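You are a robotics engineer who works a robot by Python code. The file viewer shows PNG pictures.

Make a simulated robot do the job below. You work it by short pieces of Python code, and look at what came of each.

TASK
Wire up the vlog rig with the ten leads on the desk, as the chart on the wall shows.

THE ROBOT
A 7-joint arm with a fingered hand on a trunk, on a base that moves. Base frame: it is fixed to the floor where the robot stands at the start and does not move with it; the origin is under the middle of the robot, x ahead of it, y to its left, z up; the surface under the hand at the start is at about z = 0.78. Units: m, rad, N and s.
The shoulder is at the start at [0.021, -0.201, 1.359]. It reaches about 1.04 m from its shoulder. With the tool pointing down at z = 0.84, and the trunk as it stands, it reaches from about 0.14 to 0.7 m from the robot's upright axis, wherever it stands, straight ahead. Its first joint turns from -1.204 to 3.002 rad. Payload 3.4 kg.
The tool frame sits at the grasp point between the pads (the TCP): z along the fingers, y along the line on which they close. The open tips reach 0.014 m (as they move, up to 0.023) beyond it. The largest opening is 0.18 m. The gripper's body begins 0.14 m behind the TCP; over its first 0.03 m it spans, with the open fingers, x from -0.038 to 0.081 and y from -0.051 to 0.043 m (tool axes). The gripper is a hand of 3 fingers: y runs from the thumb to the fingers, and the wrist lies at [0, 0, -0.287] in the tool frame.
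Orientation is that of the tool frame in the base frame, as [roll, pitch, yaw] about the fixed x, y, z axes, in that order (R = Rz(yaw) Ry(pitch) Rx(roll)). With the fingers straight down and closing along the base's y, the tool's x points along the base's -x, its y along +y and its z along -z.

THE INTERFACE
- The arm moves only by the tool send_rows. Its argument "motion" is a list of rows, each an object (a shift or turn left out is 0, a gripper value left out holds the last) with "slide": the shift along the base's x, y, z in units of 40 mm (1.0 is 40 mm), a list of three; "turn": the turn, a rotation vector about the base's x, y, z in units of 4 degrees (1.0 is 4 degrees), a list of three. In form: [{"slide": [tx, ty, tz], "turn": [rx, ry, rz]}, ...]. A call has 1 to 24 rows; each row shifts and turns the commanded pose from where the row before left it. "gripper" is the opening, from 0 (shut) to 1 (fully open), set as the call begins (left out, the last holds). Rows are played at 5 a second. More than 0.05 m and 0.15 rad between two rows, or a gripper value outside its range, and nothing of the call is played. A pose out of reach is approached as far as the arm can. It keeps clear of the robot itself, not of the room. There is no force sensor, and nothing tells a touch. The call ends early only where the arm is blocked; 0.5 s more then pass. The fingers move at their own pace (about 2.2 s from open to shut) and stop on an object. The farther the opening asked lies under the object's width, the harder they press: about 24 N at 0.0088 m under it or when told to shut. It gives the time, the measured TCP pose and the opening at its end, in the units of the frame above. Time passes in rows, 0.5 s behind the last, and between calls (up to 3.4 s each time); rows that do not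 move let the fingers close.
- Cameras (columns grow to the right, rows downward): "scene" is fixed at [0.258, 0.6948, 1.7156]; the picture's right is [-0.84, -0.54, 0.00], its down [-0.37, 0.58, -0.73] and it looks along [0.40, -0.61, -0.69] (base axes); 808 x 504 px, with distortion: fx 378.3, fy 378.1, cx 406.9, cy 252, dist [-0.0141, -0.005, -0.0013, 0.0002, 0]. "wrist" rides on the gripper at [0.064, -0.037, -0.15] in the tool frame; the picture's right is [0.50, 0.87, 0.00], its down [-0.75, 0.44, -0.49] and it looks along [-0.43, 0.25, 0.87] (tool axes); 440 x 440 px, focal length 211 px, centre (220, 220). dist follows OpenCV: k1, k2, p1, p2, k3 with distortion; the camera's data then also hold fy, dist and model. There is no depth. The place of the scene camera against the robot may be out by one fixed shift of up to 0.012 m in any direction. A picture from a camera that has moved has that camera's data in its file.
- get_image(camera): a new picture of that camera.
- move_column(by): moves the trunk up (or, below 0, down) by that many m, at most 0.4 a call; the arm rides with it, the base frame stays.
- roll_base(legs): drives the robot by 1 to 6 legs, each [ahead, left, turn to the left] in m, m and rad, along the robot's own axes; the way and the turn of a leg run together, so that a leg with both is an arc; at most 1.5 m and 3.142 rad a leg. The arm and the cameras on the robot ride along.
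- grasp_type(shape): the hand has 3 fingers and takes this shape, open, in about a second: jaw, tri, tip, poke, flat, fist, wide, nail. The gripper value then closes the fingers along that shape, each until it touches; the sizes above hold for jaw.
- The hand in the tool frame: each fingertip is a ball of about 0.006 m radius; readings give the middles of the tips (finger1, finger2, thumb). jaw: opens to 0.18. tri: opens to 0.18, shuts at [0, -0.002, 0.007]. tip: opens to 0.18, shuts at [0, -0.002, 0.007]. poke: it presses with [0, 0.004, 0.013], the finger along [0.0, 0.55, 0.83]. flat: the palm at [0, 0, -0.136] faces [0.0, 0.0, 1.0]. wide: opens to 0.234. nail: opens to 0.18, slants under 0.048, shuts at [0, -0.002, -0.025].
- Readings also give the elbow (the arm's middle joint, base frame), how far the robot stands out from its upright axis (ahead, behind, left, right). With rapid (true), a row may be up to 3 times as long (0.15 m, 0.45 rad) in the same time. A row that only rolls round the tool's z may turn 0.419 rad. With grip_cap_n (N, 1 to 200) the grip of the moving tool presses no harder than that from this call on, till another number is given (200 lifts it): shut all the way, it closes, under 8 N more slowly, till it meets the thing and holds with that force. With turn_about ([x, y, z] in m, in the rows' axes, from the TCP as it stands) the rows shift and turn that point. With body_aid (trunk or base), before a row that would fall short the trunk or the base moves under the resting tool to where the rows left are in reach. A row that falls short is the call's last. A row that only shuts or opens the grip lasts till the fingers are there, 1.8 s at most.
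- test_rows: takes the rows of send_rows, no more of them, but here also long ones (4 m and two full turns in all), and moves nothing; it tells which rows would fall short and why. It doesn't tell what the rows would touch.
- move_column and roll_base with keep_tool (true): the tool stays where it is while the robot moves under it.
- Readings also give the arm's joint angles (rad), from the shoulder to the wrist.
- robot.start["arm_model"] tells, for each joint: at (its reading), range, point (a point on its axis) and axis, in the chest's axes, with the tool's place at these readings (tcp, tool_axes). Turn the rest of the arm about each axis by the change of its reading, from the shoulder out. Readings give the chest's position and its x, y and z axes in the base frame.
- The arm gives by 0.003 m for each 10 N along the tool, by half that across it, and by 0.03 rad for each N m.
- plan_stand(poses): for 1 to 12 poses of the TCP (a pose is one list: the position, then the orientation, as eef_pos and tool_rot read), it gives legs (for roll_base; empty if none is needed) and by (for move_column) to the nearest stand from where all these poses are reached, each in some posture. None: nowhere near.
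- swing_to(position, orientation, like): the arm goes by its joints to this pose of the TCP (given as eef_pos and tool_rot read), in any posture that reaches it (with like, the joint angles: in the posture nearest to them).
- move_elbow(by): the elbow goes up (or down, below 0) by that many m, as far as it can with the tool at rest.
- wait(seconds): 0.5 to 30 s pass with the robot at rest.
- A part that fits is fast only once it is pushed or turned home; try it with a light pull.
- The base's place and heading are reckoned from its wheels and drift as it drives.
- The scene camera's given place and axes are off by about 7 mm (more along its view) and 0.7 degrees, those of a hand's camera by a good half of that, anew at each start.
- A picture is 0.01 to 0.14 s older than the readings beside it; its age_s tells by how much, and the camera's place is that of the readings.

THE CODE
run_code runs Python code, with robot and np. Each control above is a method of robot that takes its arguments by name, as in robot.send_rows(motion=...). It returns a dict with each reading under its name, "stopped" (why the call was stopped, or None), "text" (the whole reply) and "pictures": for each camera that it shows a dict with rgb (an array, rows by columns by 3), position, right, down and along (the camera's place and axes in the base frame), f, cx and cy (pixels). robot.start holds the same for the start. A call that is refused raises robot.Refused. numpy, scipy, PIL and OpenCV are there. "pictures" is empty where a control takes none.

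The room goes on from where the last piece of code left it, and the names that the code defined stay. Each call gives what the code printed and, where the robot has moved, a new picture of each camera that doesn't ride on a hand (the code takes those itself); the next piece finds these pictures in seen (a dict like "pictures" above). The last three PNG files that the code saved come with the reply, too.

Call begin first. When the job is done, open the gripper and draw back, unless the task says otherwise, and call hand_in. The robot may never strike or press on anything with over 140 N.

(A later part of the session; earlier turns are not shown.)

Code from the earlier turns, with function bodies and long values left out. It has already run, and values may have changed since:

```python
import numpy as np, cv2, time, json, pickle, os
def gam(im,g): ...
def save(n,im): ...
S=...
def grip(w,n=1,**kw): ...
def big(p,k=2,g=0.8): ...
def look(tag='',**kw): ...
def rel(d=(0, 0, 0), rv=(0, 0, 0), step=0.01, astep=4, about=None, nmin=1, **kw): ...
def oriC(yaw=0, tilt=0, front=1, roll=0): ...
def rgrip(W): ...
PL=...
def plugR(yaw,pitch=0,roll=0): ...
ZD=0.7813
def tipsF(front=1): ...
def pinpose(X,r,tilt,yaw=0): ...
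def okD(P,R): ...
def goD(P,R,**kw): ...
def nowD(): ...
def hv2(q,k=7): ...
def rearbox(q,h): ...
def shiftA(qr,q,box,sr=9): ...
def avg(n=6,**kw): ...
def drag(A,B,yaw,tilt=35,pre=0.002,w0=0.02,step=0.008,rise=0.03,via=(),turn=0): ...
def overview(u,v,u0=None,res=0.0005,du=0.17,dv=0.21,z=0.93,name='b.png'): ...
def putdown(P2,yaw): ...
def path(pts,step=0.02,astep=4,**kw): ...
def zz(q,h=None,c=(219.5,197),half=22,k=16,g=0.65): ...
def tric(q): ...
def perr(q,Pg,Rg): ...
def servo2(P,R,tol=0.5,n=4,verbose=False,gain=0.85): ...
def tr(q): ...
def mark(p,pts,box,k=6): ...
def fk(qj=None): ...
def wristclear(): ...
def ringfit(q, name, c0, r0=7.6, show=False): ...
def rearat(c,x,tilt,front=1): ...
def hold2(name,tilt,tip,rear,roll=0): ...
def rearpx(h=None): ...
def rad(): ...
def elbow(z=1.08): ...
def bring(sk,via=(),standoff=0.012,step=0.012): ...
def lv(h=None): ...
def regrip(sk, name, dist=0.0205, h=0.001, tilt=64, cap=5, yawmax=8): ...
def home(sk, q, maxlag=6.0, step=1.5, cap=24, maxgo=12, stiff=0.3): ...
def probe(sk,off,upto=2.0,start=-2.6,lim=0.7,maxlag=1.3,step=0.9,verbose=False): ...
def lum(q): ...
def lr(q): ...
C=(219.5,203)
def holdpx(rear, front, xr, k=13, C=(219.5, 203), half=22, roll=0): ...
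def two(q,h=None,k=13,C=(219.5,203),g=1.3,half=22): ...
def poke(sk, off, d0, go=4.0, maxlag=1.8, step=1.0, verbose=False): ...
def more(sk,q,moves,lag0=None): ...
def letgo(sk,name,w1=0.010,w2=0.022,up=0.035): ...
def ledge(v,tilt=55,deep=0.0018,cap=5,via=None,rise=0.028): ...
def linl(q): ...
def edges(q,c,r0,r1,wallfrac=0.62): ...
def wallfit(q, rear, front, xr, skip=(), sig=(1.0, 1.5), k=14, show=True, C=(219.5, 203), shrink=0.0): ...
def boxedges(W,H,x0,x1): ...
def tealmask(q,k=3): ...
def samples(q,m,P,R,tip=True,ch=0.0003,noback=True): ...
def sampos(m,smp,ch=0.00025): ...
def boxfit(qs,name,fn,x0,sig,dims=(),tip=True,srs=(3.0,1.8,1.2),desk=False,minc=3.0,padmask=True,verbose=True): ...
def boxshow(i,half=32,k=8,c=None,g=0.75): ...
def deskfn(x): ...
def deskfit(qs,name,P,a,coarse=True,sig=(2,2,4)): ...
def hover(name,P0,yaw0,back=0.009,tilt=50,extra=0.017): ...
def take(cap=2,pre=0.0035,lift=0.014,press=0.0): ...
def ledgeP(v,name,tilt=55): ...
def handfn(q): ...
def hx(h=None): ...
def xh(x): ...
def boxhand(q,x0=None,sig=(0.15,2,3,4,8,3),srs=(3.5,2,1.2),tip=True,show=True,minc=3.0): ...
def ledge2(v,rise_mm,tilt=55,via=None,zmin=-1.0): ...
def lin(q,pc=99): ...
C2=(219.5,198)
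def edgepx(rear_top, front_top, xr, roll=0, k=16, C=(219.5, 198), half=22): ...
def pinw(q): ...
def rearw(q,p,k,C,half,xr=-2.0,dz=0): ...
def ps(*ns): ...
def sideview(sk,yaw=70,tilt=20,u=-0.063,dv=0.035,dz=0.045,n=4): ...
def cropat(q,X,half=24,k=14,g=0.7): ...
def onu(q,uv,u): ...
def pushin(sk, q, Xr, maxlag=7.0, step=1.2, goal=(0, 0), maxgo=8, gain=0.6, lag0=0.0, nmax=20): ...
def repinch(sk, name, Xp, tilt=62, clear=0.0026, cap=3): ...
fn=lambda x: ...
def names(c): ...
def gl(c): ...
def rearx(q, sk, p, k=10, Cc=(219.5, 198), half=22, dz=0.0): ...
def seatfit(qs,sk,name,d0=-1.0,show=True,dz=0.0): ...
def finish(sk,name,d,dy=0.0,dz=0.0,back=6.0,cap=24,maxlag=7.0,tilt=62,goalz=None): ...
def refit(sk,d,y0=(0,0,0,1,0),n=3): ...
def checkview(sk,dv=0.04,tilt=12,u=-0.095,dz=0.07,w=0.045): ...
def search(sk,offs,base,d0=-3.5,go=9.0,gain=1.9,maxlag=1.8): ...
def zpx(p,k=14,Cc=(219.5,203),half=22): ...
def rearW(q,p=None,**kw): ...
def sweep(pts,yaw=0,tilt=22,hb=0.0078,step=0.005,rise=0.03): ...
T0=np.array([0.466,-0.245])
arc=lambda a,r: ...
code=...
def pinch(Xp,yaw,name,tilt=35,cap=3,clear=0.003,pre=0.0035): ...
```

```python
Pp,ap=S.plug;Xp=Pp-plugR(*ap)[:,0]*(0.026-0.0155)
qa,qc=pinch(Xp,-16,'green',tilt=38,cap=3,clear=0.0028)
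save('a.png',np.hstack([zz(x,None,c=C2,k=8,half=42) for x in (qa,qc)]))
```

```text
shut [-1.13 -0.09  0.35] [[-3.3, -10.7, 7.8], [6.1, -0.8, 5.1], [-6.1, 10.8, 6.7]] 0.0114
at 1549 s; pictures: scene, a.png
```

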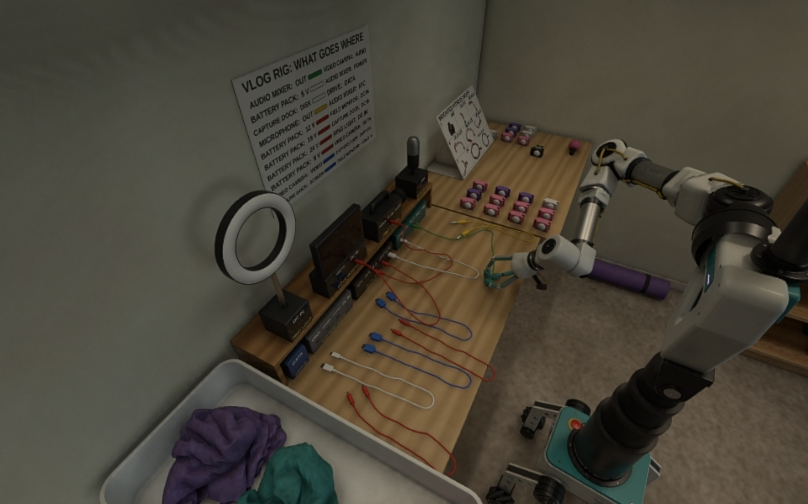

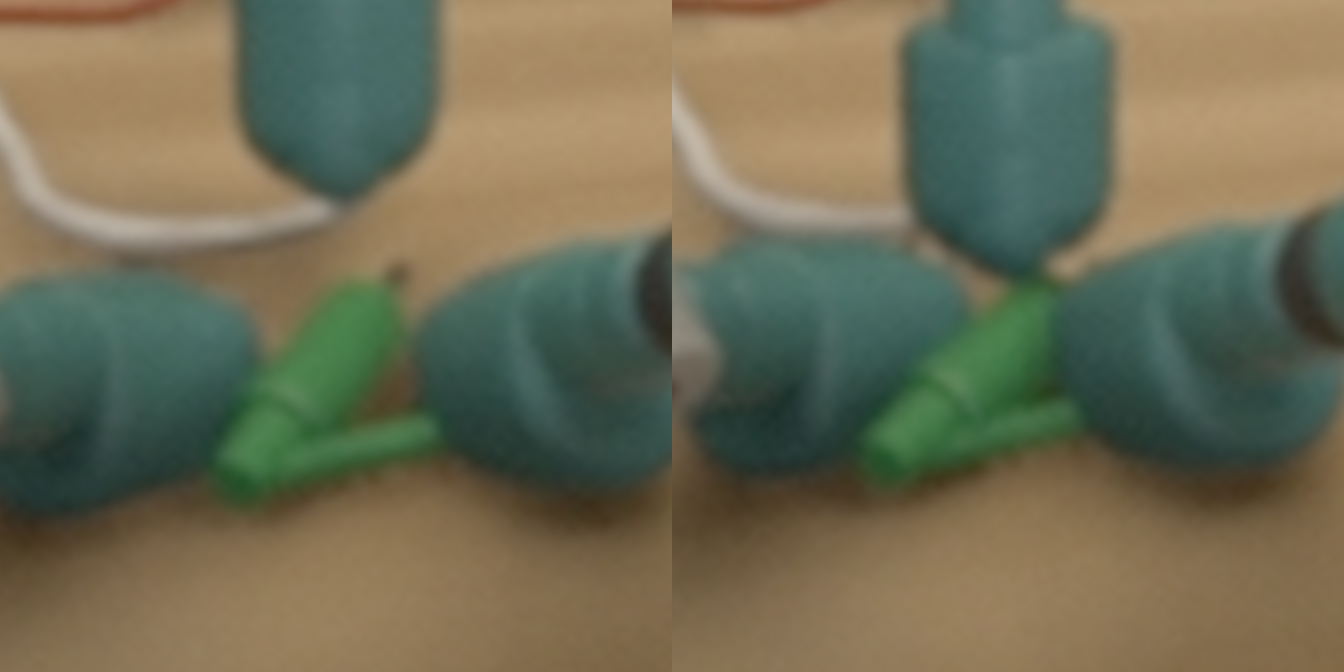

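```python
rel([0,0,0.006],step=0.003);q1=look()
Pn,Rn=nowD();ab=(Rn@np.array([0,0,0.007]))
rel([0,0,0],(0,0,45),astep=4,about=ab);q2=look()
rel([0,0,0],(0,0,45),astep=4,about=nowD()[1]@np.array([0,0,0.007]));q3=look();print(tipsF(),S.r['width'])
save('a.png',np.hstack([zz(x,None,c=(219.5,180),k=3,half=90) for x in (q1,q2,q3)]))
```

```text
[[-0.4, -7.6, 6.1], [5.5, 1.5, 6.3], [-4.1, 6.1, 7.6]] 0.0057
at 1556 s; pictures: scene, a.png
```

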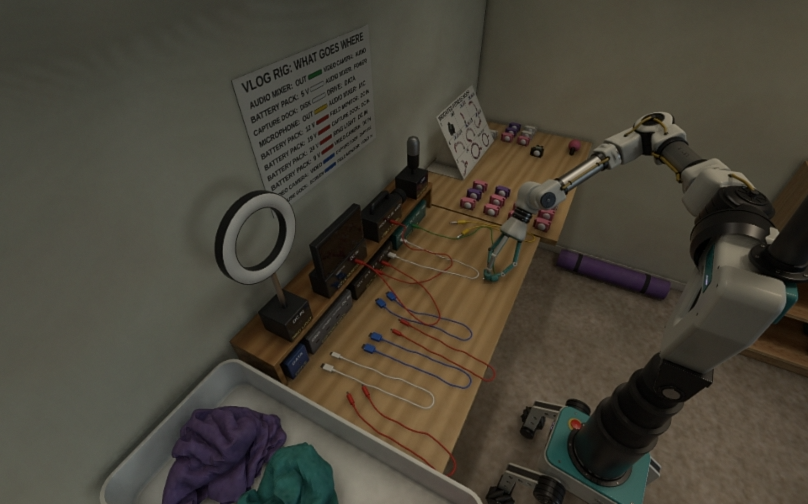

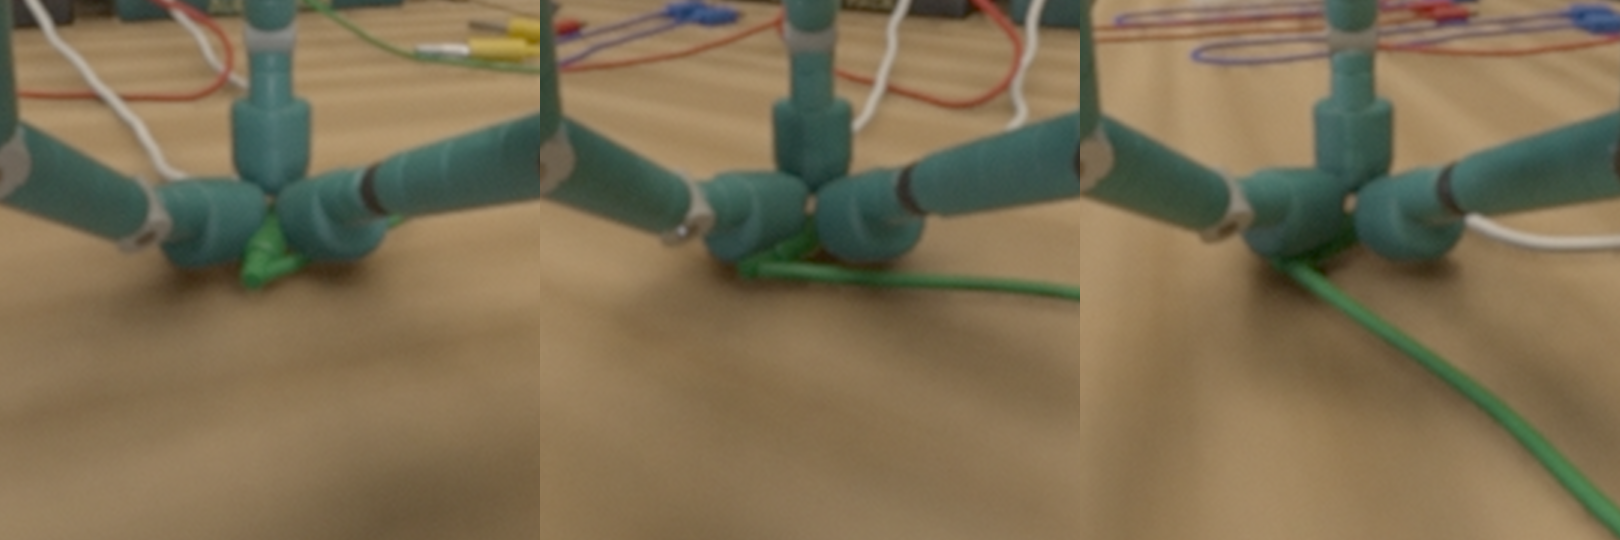

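```python
rel([0,0,0.03],step=0.01)
overview(0.52,-0.27)
```

```text
at 1563 s; pictures: scene, b.png
```

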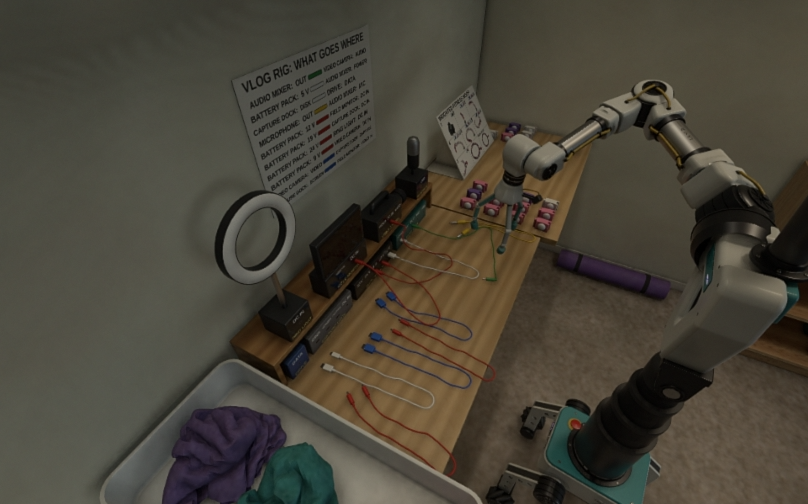

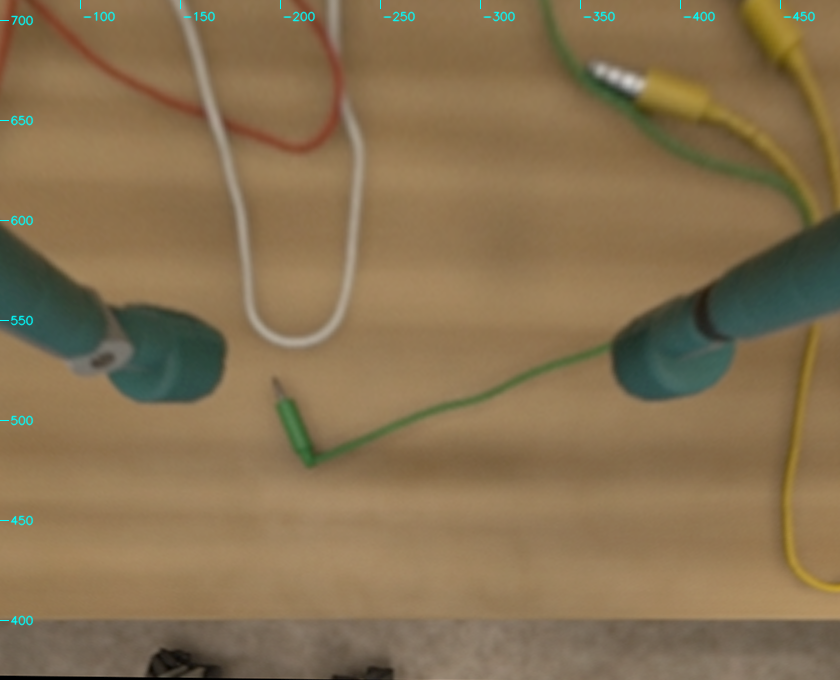

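```python
q1,q2=hover('green',(0.510,-0.202),22,back=0.009,tilt=44,extra=0.014)
qd=take(cap=2,pre=0.0045)
```

```text
plug [ 507.2 -202.6  786.3] [23.1  0.   0. ]
 shut [-1.5  1.1 -0.6] 0.0113 [[-4.9, -10.1, 7.0], [7.5, -0.3, 6.0], [-5.2, 9.8, 6.5]]
 lifted [-0.7  0.8 11.7] 0.0123 [[-4.9, -10.1, 7.0], [7.5, -0.3, 6.0], [-5.2, 9.8, 6.5]]
 on desk tip [ 26.29   1.33 -11.18] rear [-11.47  -2.89 -11.16] ang [ 6.39 -0.03  0.15] [-4.1 -0.2  0. ]
 shift [-0.13 -0.94  0.84]
at 1575 s; pictures: scene, a.png, b.png
```

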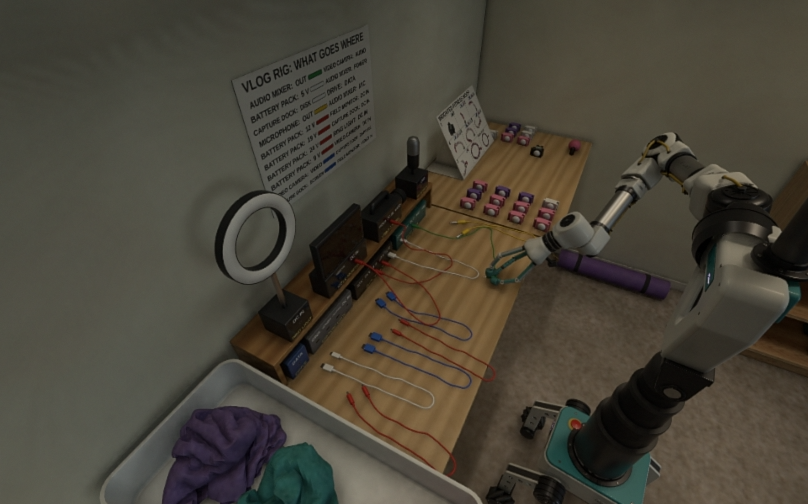

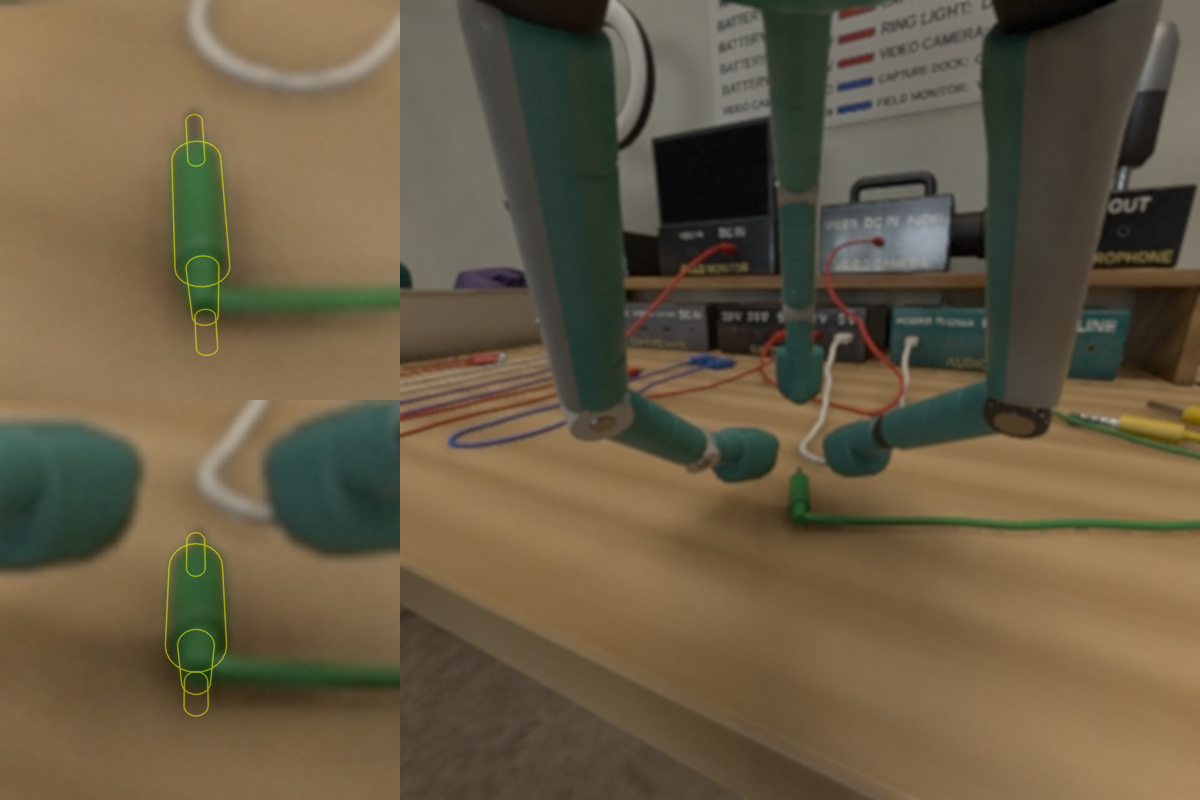

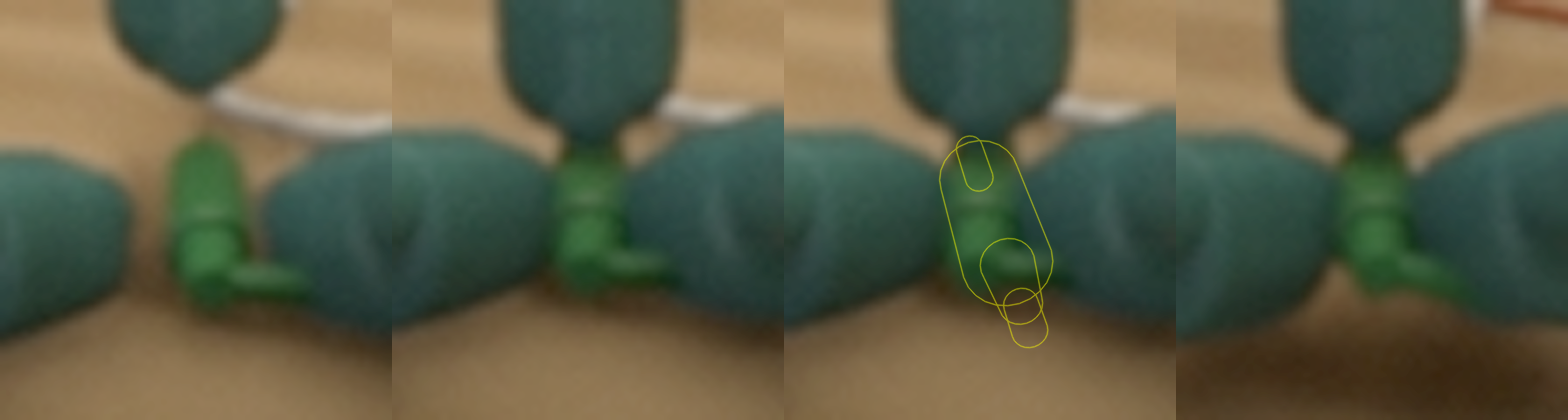

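```python
hold2('green',44,(30.8,0,-11.5),(-7.2,0,-11.5))
P,R=nowD()
path([(P+[0.01,0,0.035],oriC(20,44,1)),(np.array([0.62,-0.27,0.86]),oriC(10,46,1))],step=0.012);q=look();print(tipsF(),S.r['width']);qm=q
qv=ledge(-0.318,deep=0.0022,via=[(np.array([0.72,-0.315,0.89]),oriC(3,50,1))])
save('c.png',np.hstack([cv2.resize(np.ascontiguousarray(big(x,2)[::-1,::-1]),(660,660)) for x in (qm,S.q)]))
```

```text
[[-4.9, -10.1, 7.0], [7.5, -0.3, 6.0], [-5.2, 9.8, 6.5]] 0.0123
  L [0.5  0.22 9.24] [[-5.5, -10.5, 7.7], [8.7, 0.2, 6.7], [-5.2, 9.8, 6.5]] 0.0111 14
  L [-0.56  0.17  1.29] [[-3.4, -10.1, 6.7], [8.4, 1.0, 6.2], [-5.2, 9.5, 5.6]] 0.0119 13
  L [-0.35  0.14 -2.26] [[-3.8, -12.2, 7.8], [12.6, -0.1, 5.6], [-5.8, 8.8, 6.7]] 0.0133 14
  L [-0.21  0.1  -2.61] [[-4.1, -7.8, 7.2], [13.9, -0.5, 7.1], [-4.0, 7.6, 6.9]] 0.0091 13
   [[-4.1, -7.8, 7.2], [12.9, -0.5, 7.0], [-4.0, 7.6, 6.9]] 0.0087
at 1590 s; pictures: scene, a.png, b.png, c.png
```

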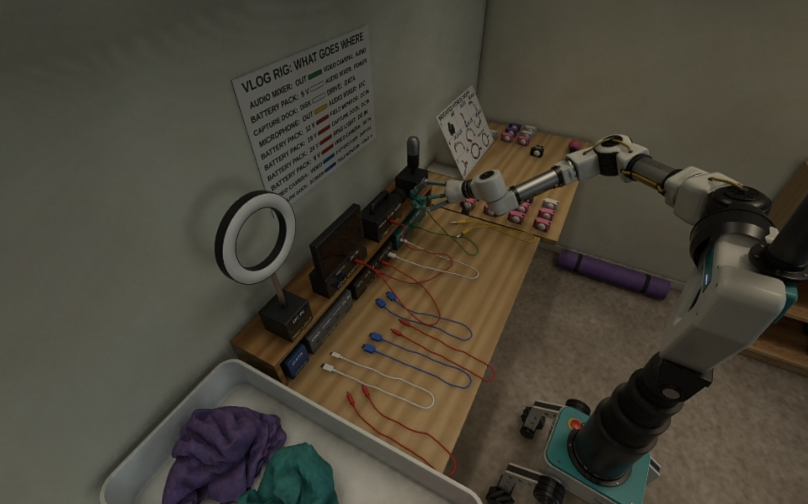

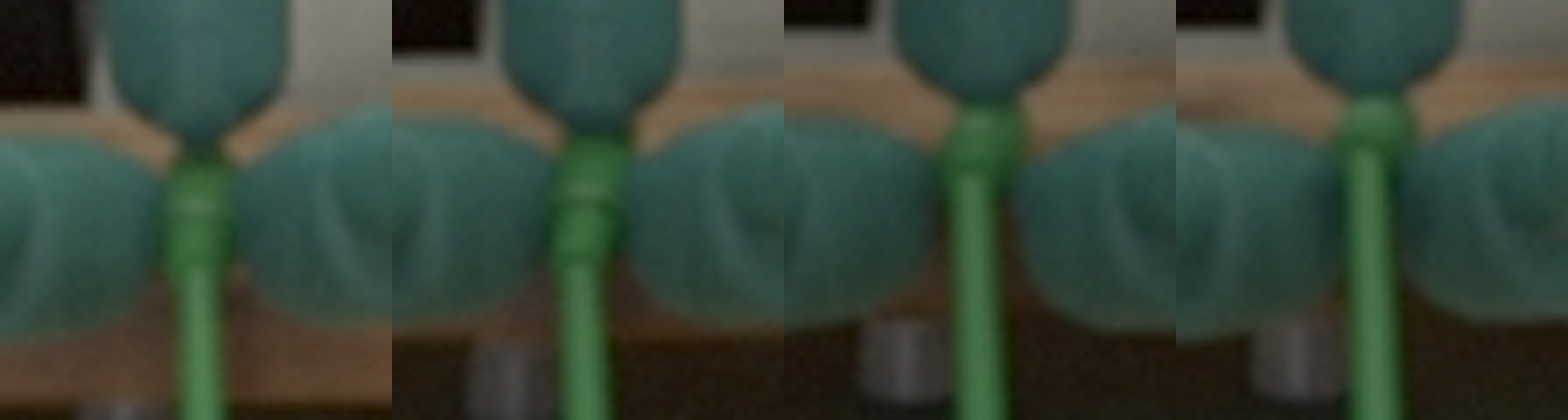

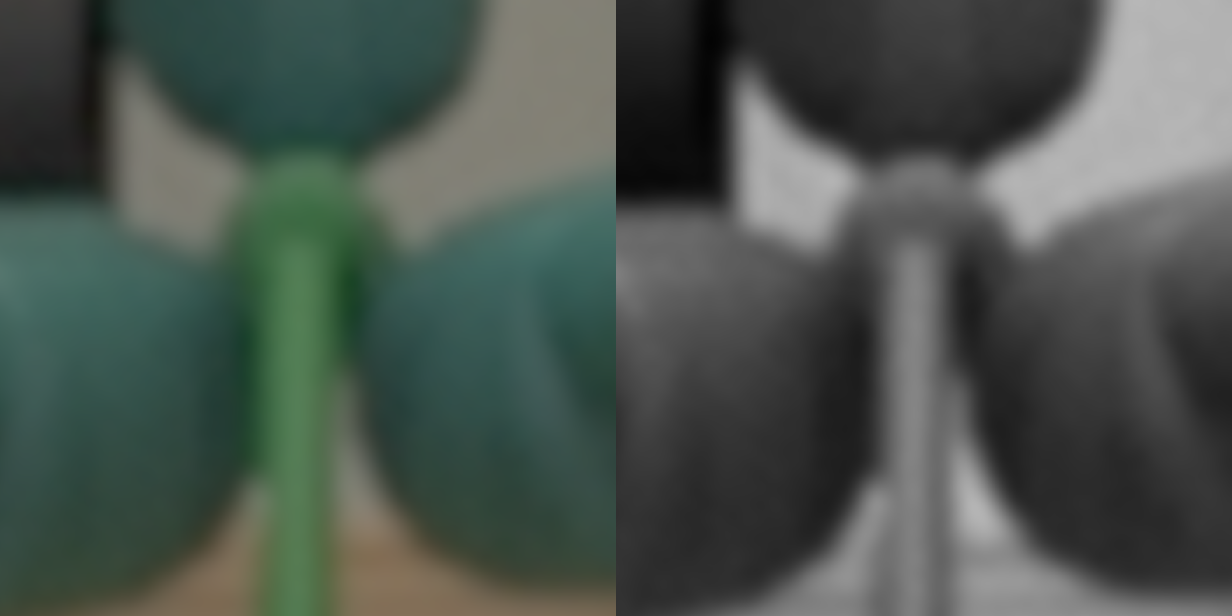

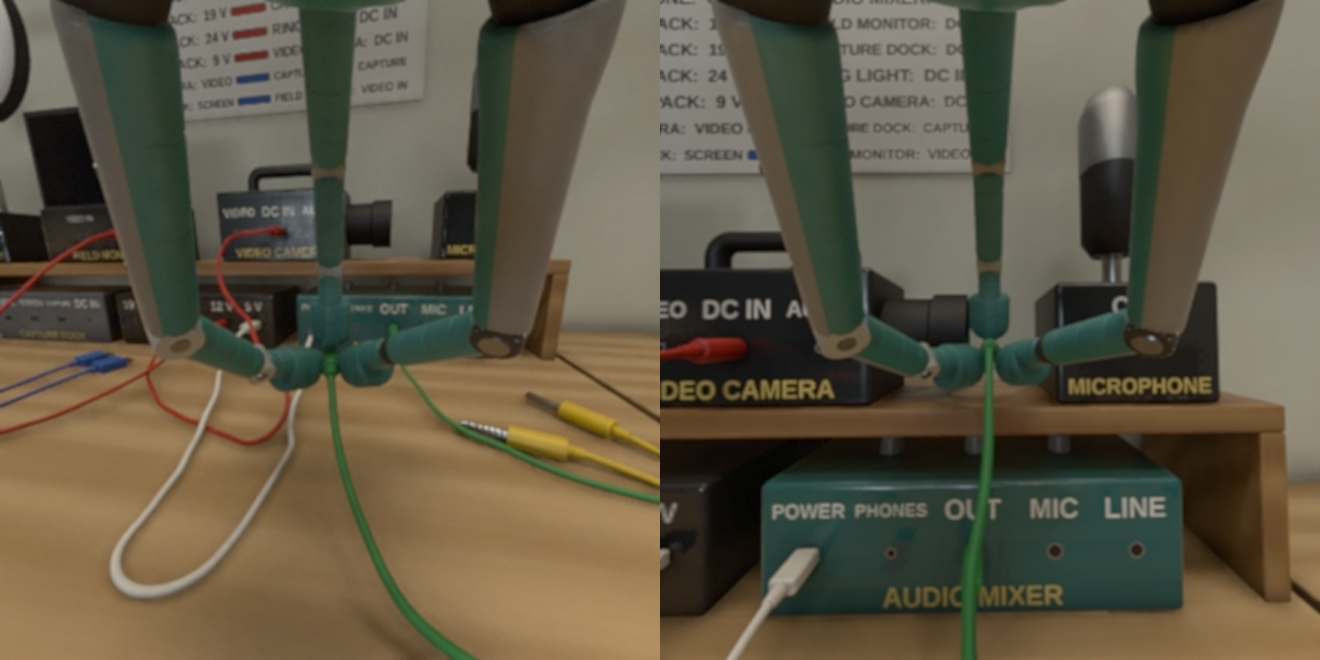

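```python
wallfit(qv,(307,255),(306,240),-5.5)
```

```text
wallfit rear [305. 249.] front [306. 240.] n 19 in 18 sd [0.06 0.12 1.5  1.5 ]
   tip [32.5  -0.19 -1.39] rear [-5.5   0.06 -0.94] ang [-0.37 -0.68 -0.  ]
at 1590 s; pictures: b.png
```

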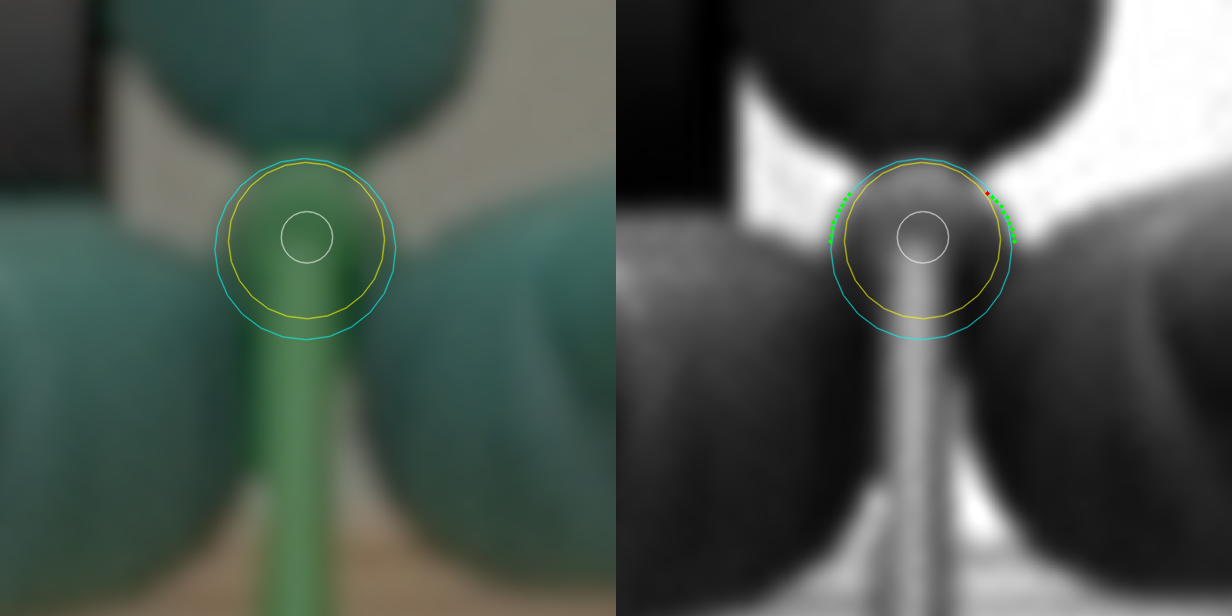

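```python
hold2('green',62,(32.5,-0.3,-1.1),(-5.5,0.06,-0.94))
sk='cam.AUDIO';P,R=nowD()
qv=bring(sk,via=[(np.array([0.785,P[1],P[2]]),R),(np.array([0.782,-0.225,0.933]),R)],standoff=0.008);print(wristclear(),shiftA(S.qw,qv,rearbox(S.qw,S.h),5))
S.lag=0;q,d=poke(sk,(0.4,0),-3.5,go=9.0,maxlag=1.8)
save('a.png',np.hstack([zz(qv,S.h,c=C,k=14),zz(q,S.h,c=C,k=14)]));save('b.png',np.ascontiguousarray(big(q,2)[::-1,::-1]))
```

```text
at [array([-9.13, -0.11, -0.02]), array([-0.08, -0.45,  0.26])] [[-4.1, -7.8, 7.2], [12.6, -0.4, 7.3], [-4.0, 7.6, 6.9]] 0.0092
(177, 0.88) [-1.0425 -0.1967  0.6865]
 poke (0.4, 0) -> [-1.51  0.65  0.02] lag 1.90 -3.0/0.4(-0.8,-0.1) -2.7/1.1(-0.8,-0.2) -2.2/1.6(-0.2,-0.0) -1.5/1.9(-0.3,-0.3)
at 1596 s; pictures: scene, a.png, b.png
```

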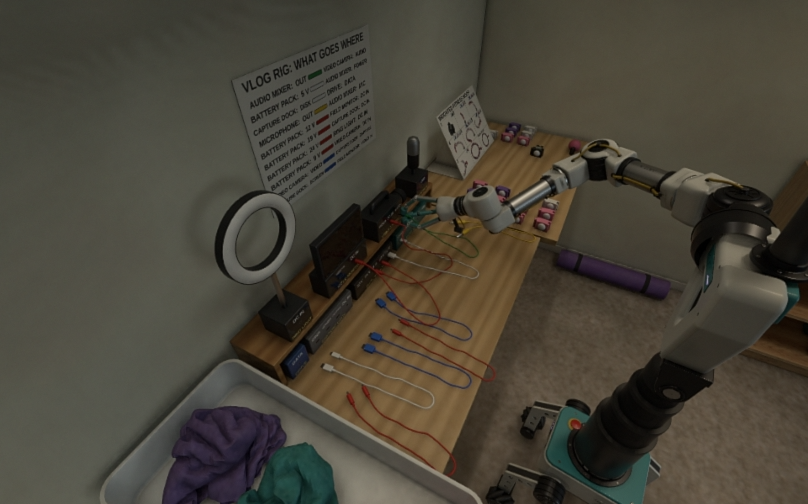

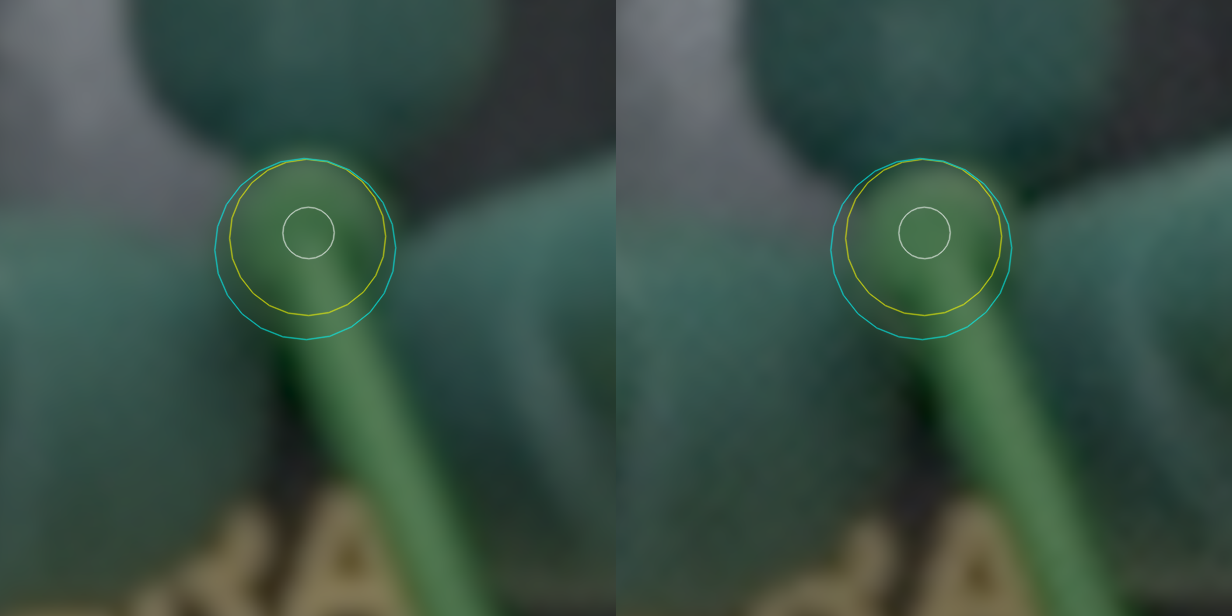

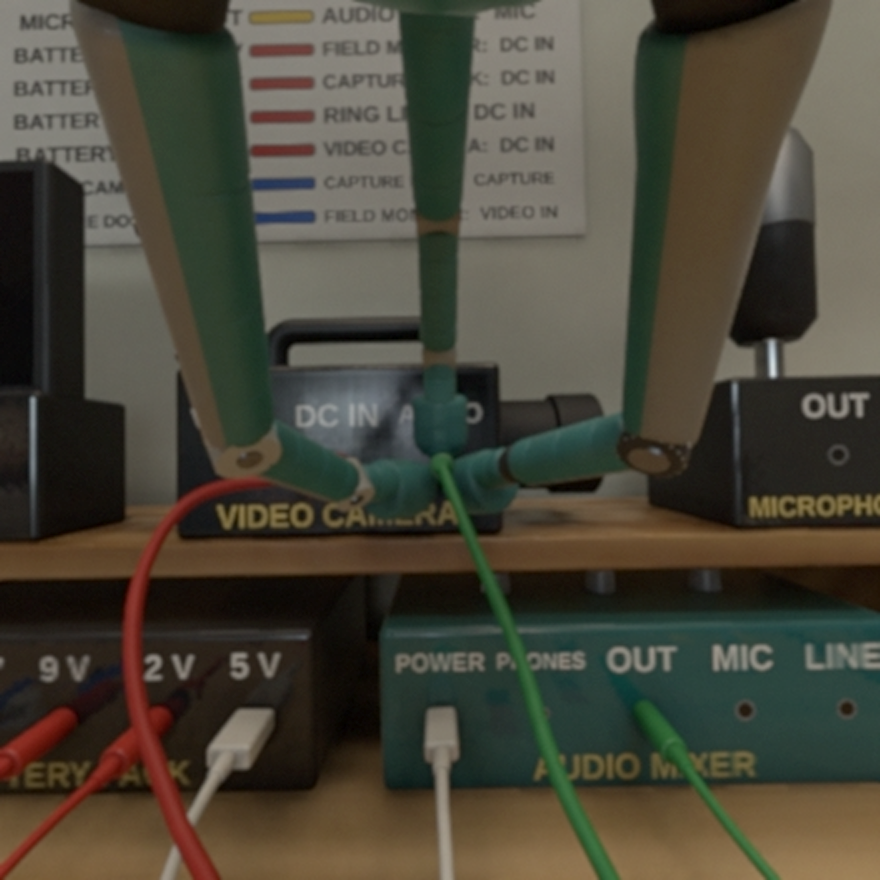

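```python
hold2('green',62,(34.8,-1.3,-1.3),(-3.2,-1.0,-1.0))
q,d=search(sk,[(0.5,0),(0.5,1.5),(0.5,-1.5),(2.0,0),(-1.2,0)],0.5,d0=-3.0)
save('a.png',np.hstack([zz(S.pq[0],S.h,c=C,k=14),zz(q,S.h,c=C,k=14)]));print(tipsF())
```

```text
poke (0.5, 0) -> [1.57 0.09 1.36] lag 2.19 -2.1/-0.2(0.1,0.0) -1.6/0.4(0.1,0.0) -1.5/1.3(0.3,-0.1) -0.2/0.9(0.7,0.0) 0.4/1.4(-0.7,-0.1) 1.0/1.8(-0.9,1.4) 1.6/2.2(-1.2,1.7)
 poke (0.5, 1.5) -> [2.42 1.48 1.99] lag 2.03 -2.1/-0.5(0.0,-0.0) -1.0/-0.5(0.1,-0.1) -0.1/-0.5(-0.1,-0.1) 0.8/-0.4(0.3,0.1) 1.5/-0.1(0.8,-0.0) 1.6/0.9(0.3,-0.1) 2.1/1.4(0.7,0.2) 2.4/2.0(1.2,0.6)
 poke (0.5, -1.5) -> [ 6.75  0.41 -1.32] lag 1.51 -1.5/-0.2(-0.0,-0.0) -0.8/0.1(-0.0,-0.0) -0.2/0.5(1.1,-0.5) 1.0/0.3(1.4,-0.2) 1.9/0.3(1.3,0.7) 2.2/1.0(0.6,1.2) 3.5/0.8(0.8,2.6) 3.8/1.5(1.6,2.7) 4.9/1.4(0.9,2.2) 5.9/1.3(0.5,3.2) 6.7/1.5(0.2,3.3)
[((0.5, 0), np.float64(1.21)), ((0.5, 1.5), np.float64(2.11)), ((0.5, -1.5), np.float64(6.6))]
[[-4.8, -7.4, 6.8], [11.2, 1.5, 6.8], [-4.0, 7.1, 5.8]]
at 1616 s; pictures: scene, a.png
```

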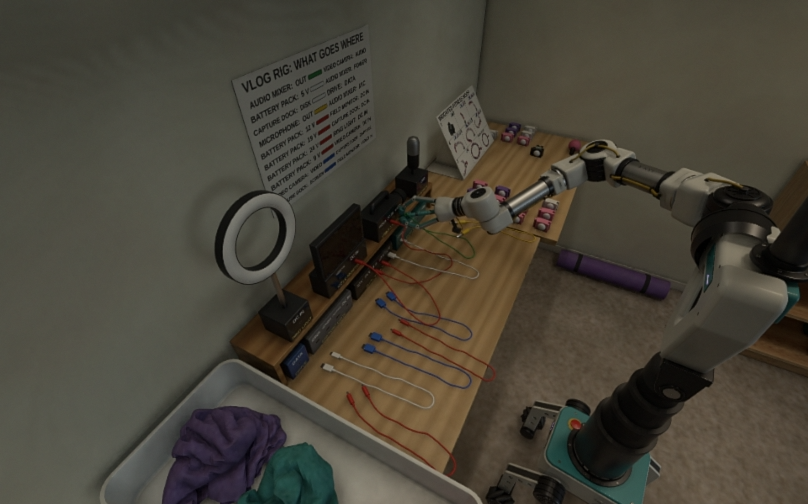

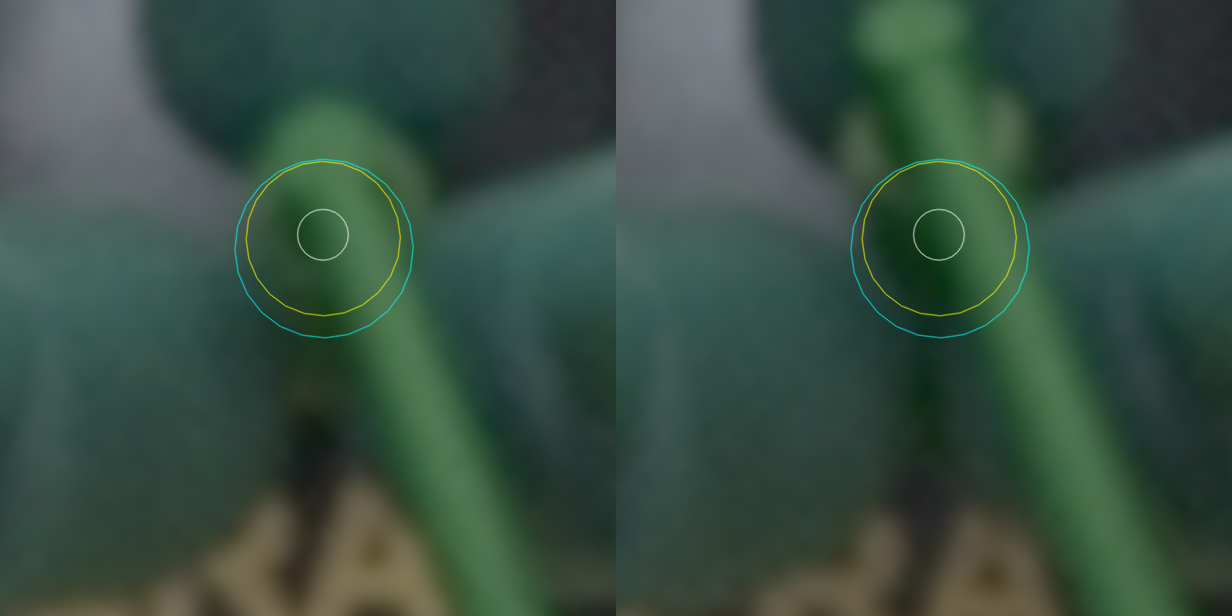

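```python
grip(0.0,n=1,grip_cap_n=2.5)
rel([-0.006,0,0],step=0.003);qa=look();rel([-0.016,0,0.008],step=0.005);qb=avg(3);print(tipsF(),S.r['width'])
save('a.png',np.hstack([zz(qa,None,c=C,k=8,half=40),zz(qb,None,c=C,k=8,half=40)]))
sc=robot.get_image(camera='scene')['pictures']['scene'];save('b.png',cv2.resize(gam(sc['rgb'][180:260,370:470],0.6),None,fx=8,fy=8,interpolation=cv2.INTER_CUBIC))
```

```text
[[-4.8, -7.4, 6.8], [11.1, 0.3, 6.2], [-4.6, 6.7, 6.9]] 0.0091
at 1620 s; pictures: scene, a.png, b.png
```

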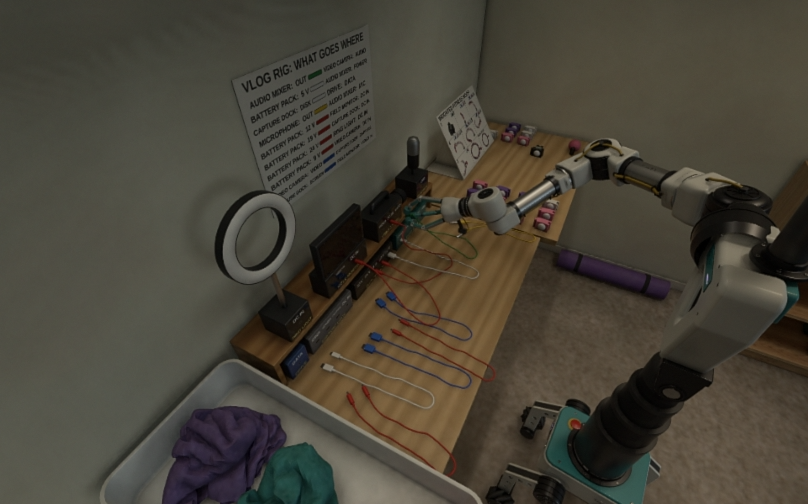

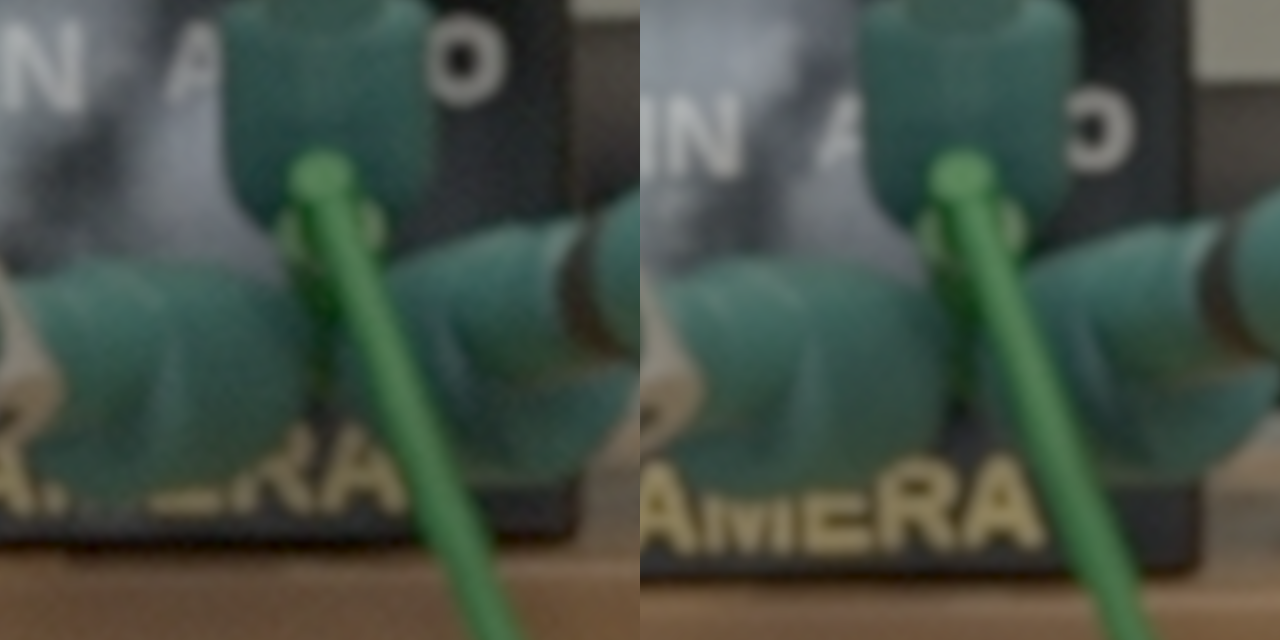

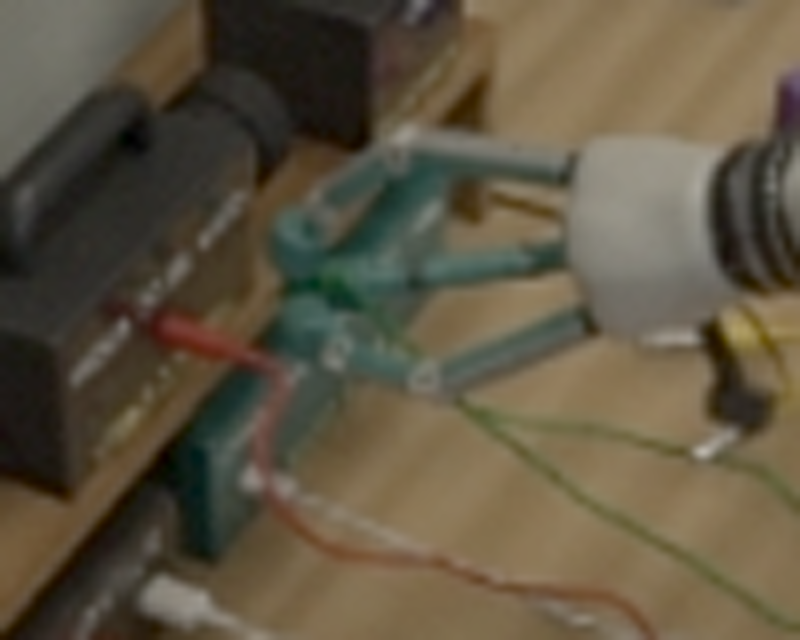

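```python
Pl,Rl,r=ledgeP(-0.318,'green',55);Pl=Pl-[0.0005,0,0];R62=oriC(0,62,1);P,R=nowD()
path([(np.array([0.792,P[1],0.945]),R62),(np.array([0.792,-0.318,0.947]),R62),(Pl+[-0.002,0,0.032],R62)],step=0.012)
ims=[];q=servo2(Pl+[0,0,0.024],R62,tol=0.7,n=2);ims.append(hv2(q))
for dz in (-0.007,-0.006,-0.005):
    rel([0,0,dz],step=0.002);q=look();print(perr(q,Pl,R62)[0],tipsF(),S.r['width']);ims.append(hv2(q))
save('a.png',np.hstack(ims))
```

```text
[ 0.7   0.63 17.14] [[-5.7, -7.7, 7.4], [11.1, 0.3, 6.2], [-3.9, 7.3, 6.9]] 0.0079
[ 0.58  1.06 11.57] [[-4.5, -6.4, 6.5], [11.1, 0.3, 6.2], [-3.9, 7.3, 6.9]] 0.0093
[0.97 1.06 6.88] [[-4.0, -6.7, 7.1], [10.6, 1.1, 7.0], [-4.1, 6.4, 6.6]] 0.008
at 1627 s; pictures: scene, a.png
```

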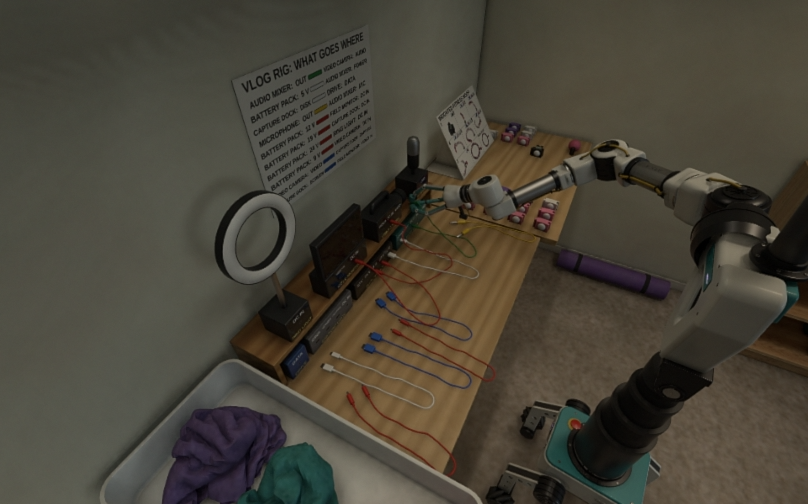

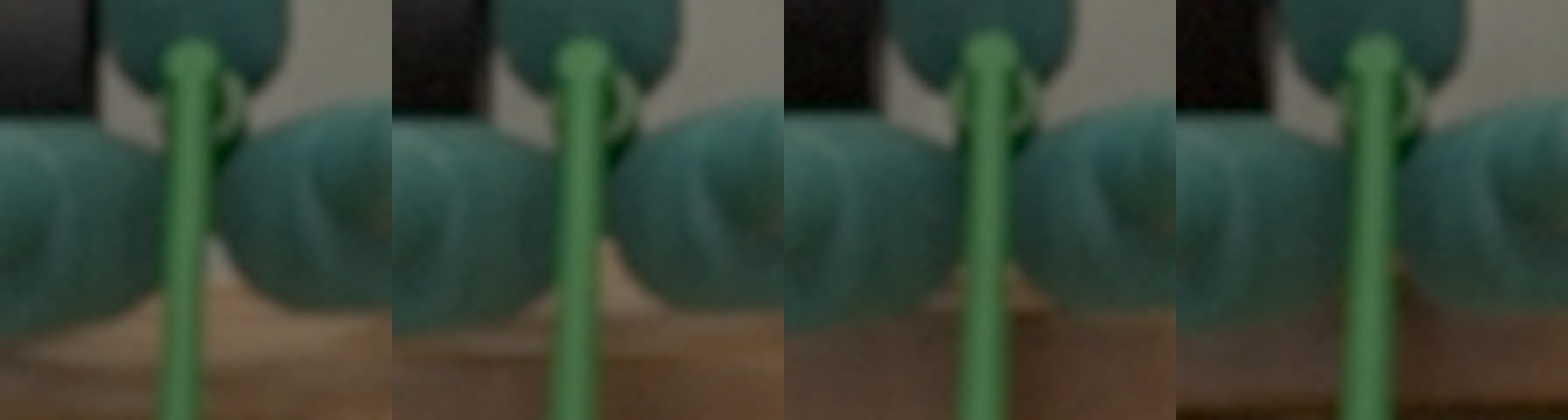

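```python
ims=[]
for dz in (-0.0025,-0.0025,-0.002):
    rel([0,0,dz],step=0.002);q=look();print(perr(q,Pl,R62)[0],tipsF(),S.r['width']);ims.append(hv2(q))
save('a.png',np.hstack(ims))
```

```text
[0.35 0.2  4.3 ] [[-4.0, -6.7, 7.1], [10.6, 1.1, 7.0], [-4.1, 6.4, 6.6]] 0.0079
[0.9  0.48 1.4 ] [[-4.0, -6.7, 7.1], [10.6, 1.1, 7.0], [-4.1, 6.4, 6.6]] 0.0074
[0.4  0.63 0.19] [[-4.0, -6.7, 7.1], [10.6, 1.1, 7.0], [-4.1, 6.4, 6.6]] 0.0074
at 1630 s; pictures: scene, a.png
```

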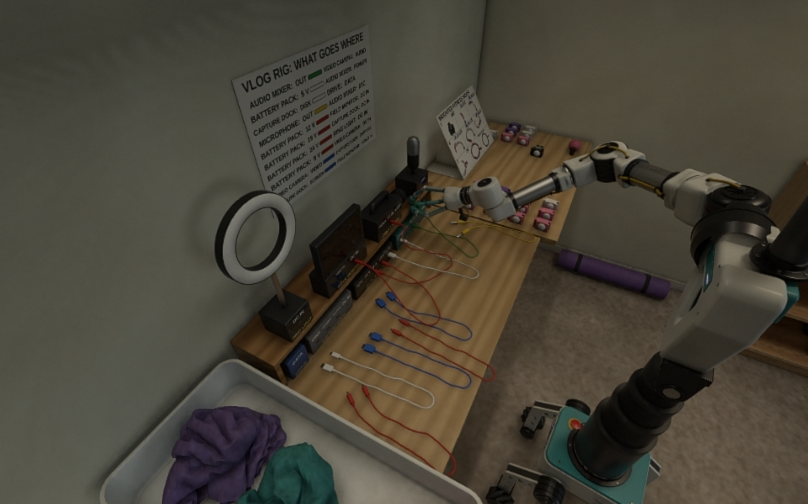

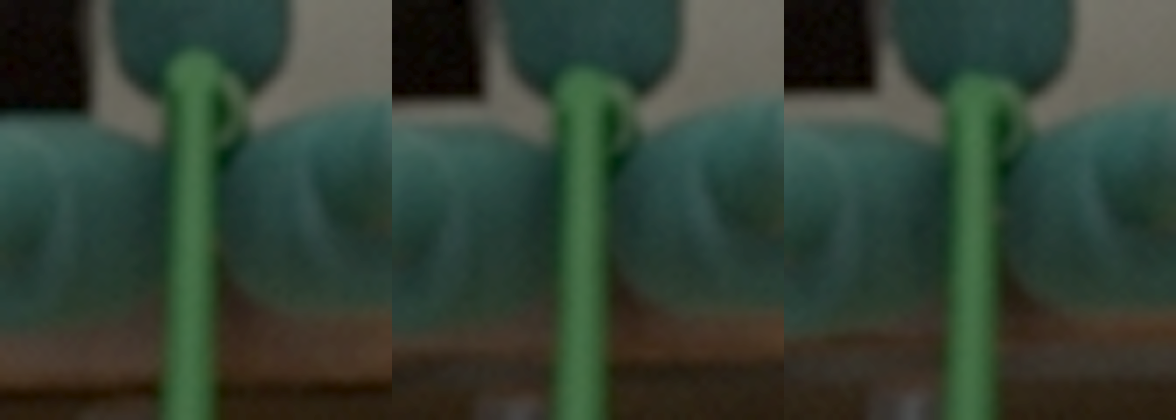

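```python
ims=[];wg=2*rgrip(0.010)-0.012
def lr(q): print('  L',perr(q,Pl,Rl)[0],tipsF(),S.r['width'],q['n']);ims.append(hv2(q))
rel([0,0,0.0003],(0,7,0),astep=2);q=look();lr(q)
grip(wg-0.001,n=4,grip_cap_n=3);q=look();lr(q)
grip(wg+0.0005,n=4,grip_cap_n=3);q=look();lr(q)
save('a.png',np.hstack(ims))
```

```text
L [-0.27  0.57  0.61] [[-4.0, -6.7, 7.1], [11.4, -0.3, 6.3], [-4.1, 6.4, 6.6]] 0.0078 14
  L [-0.45  0.79  0.17] [[-5.7, -9.2, 8.0], [11.6, -0.6, 6.8], [-5.7, 9.9, 6.6]] 0.0094 13
  L [-0.44  0.74  0.17] [[-5.8, -10.1, 7.2], [11.6, -0.6, 6.8], [-5.5, 10.6, 6.5]] 0.0125 15
at 1634 s; pictures: scene, a.png
```

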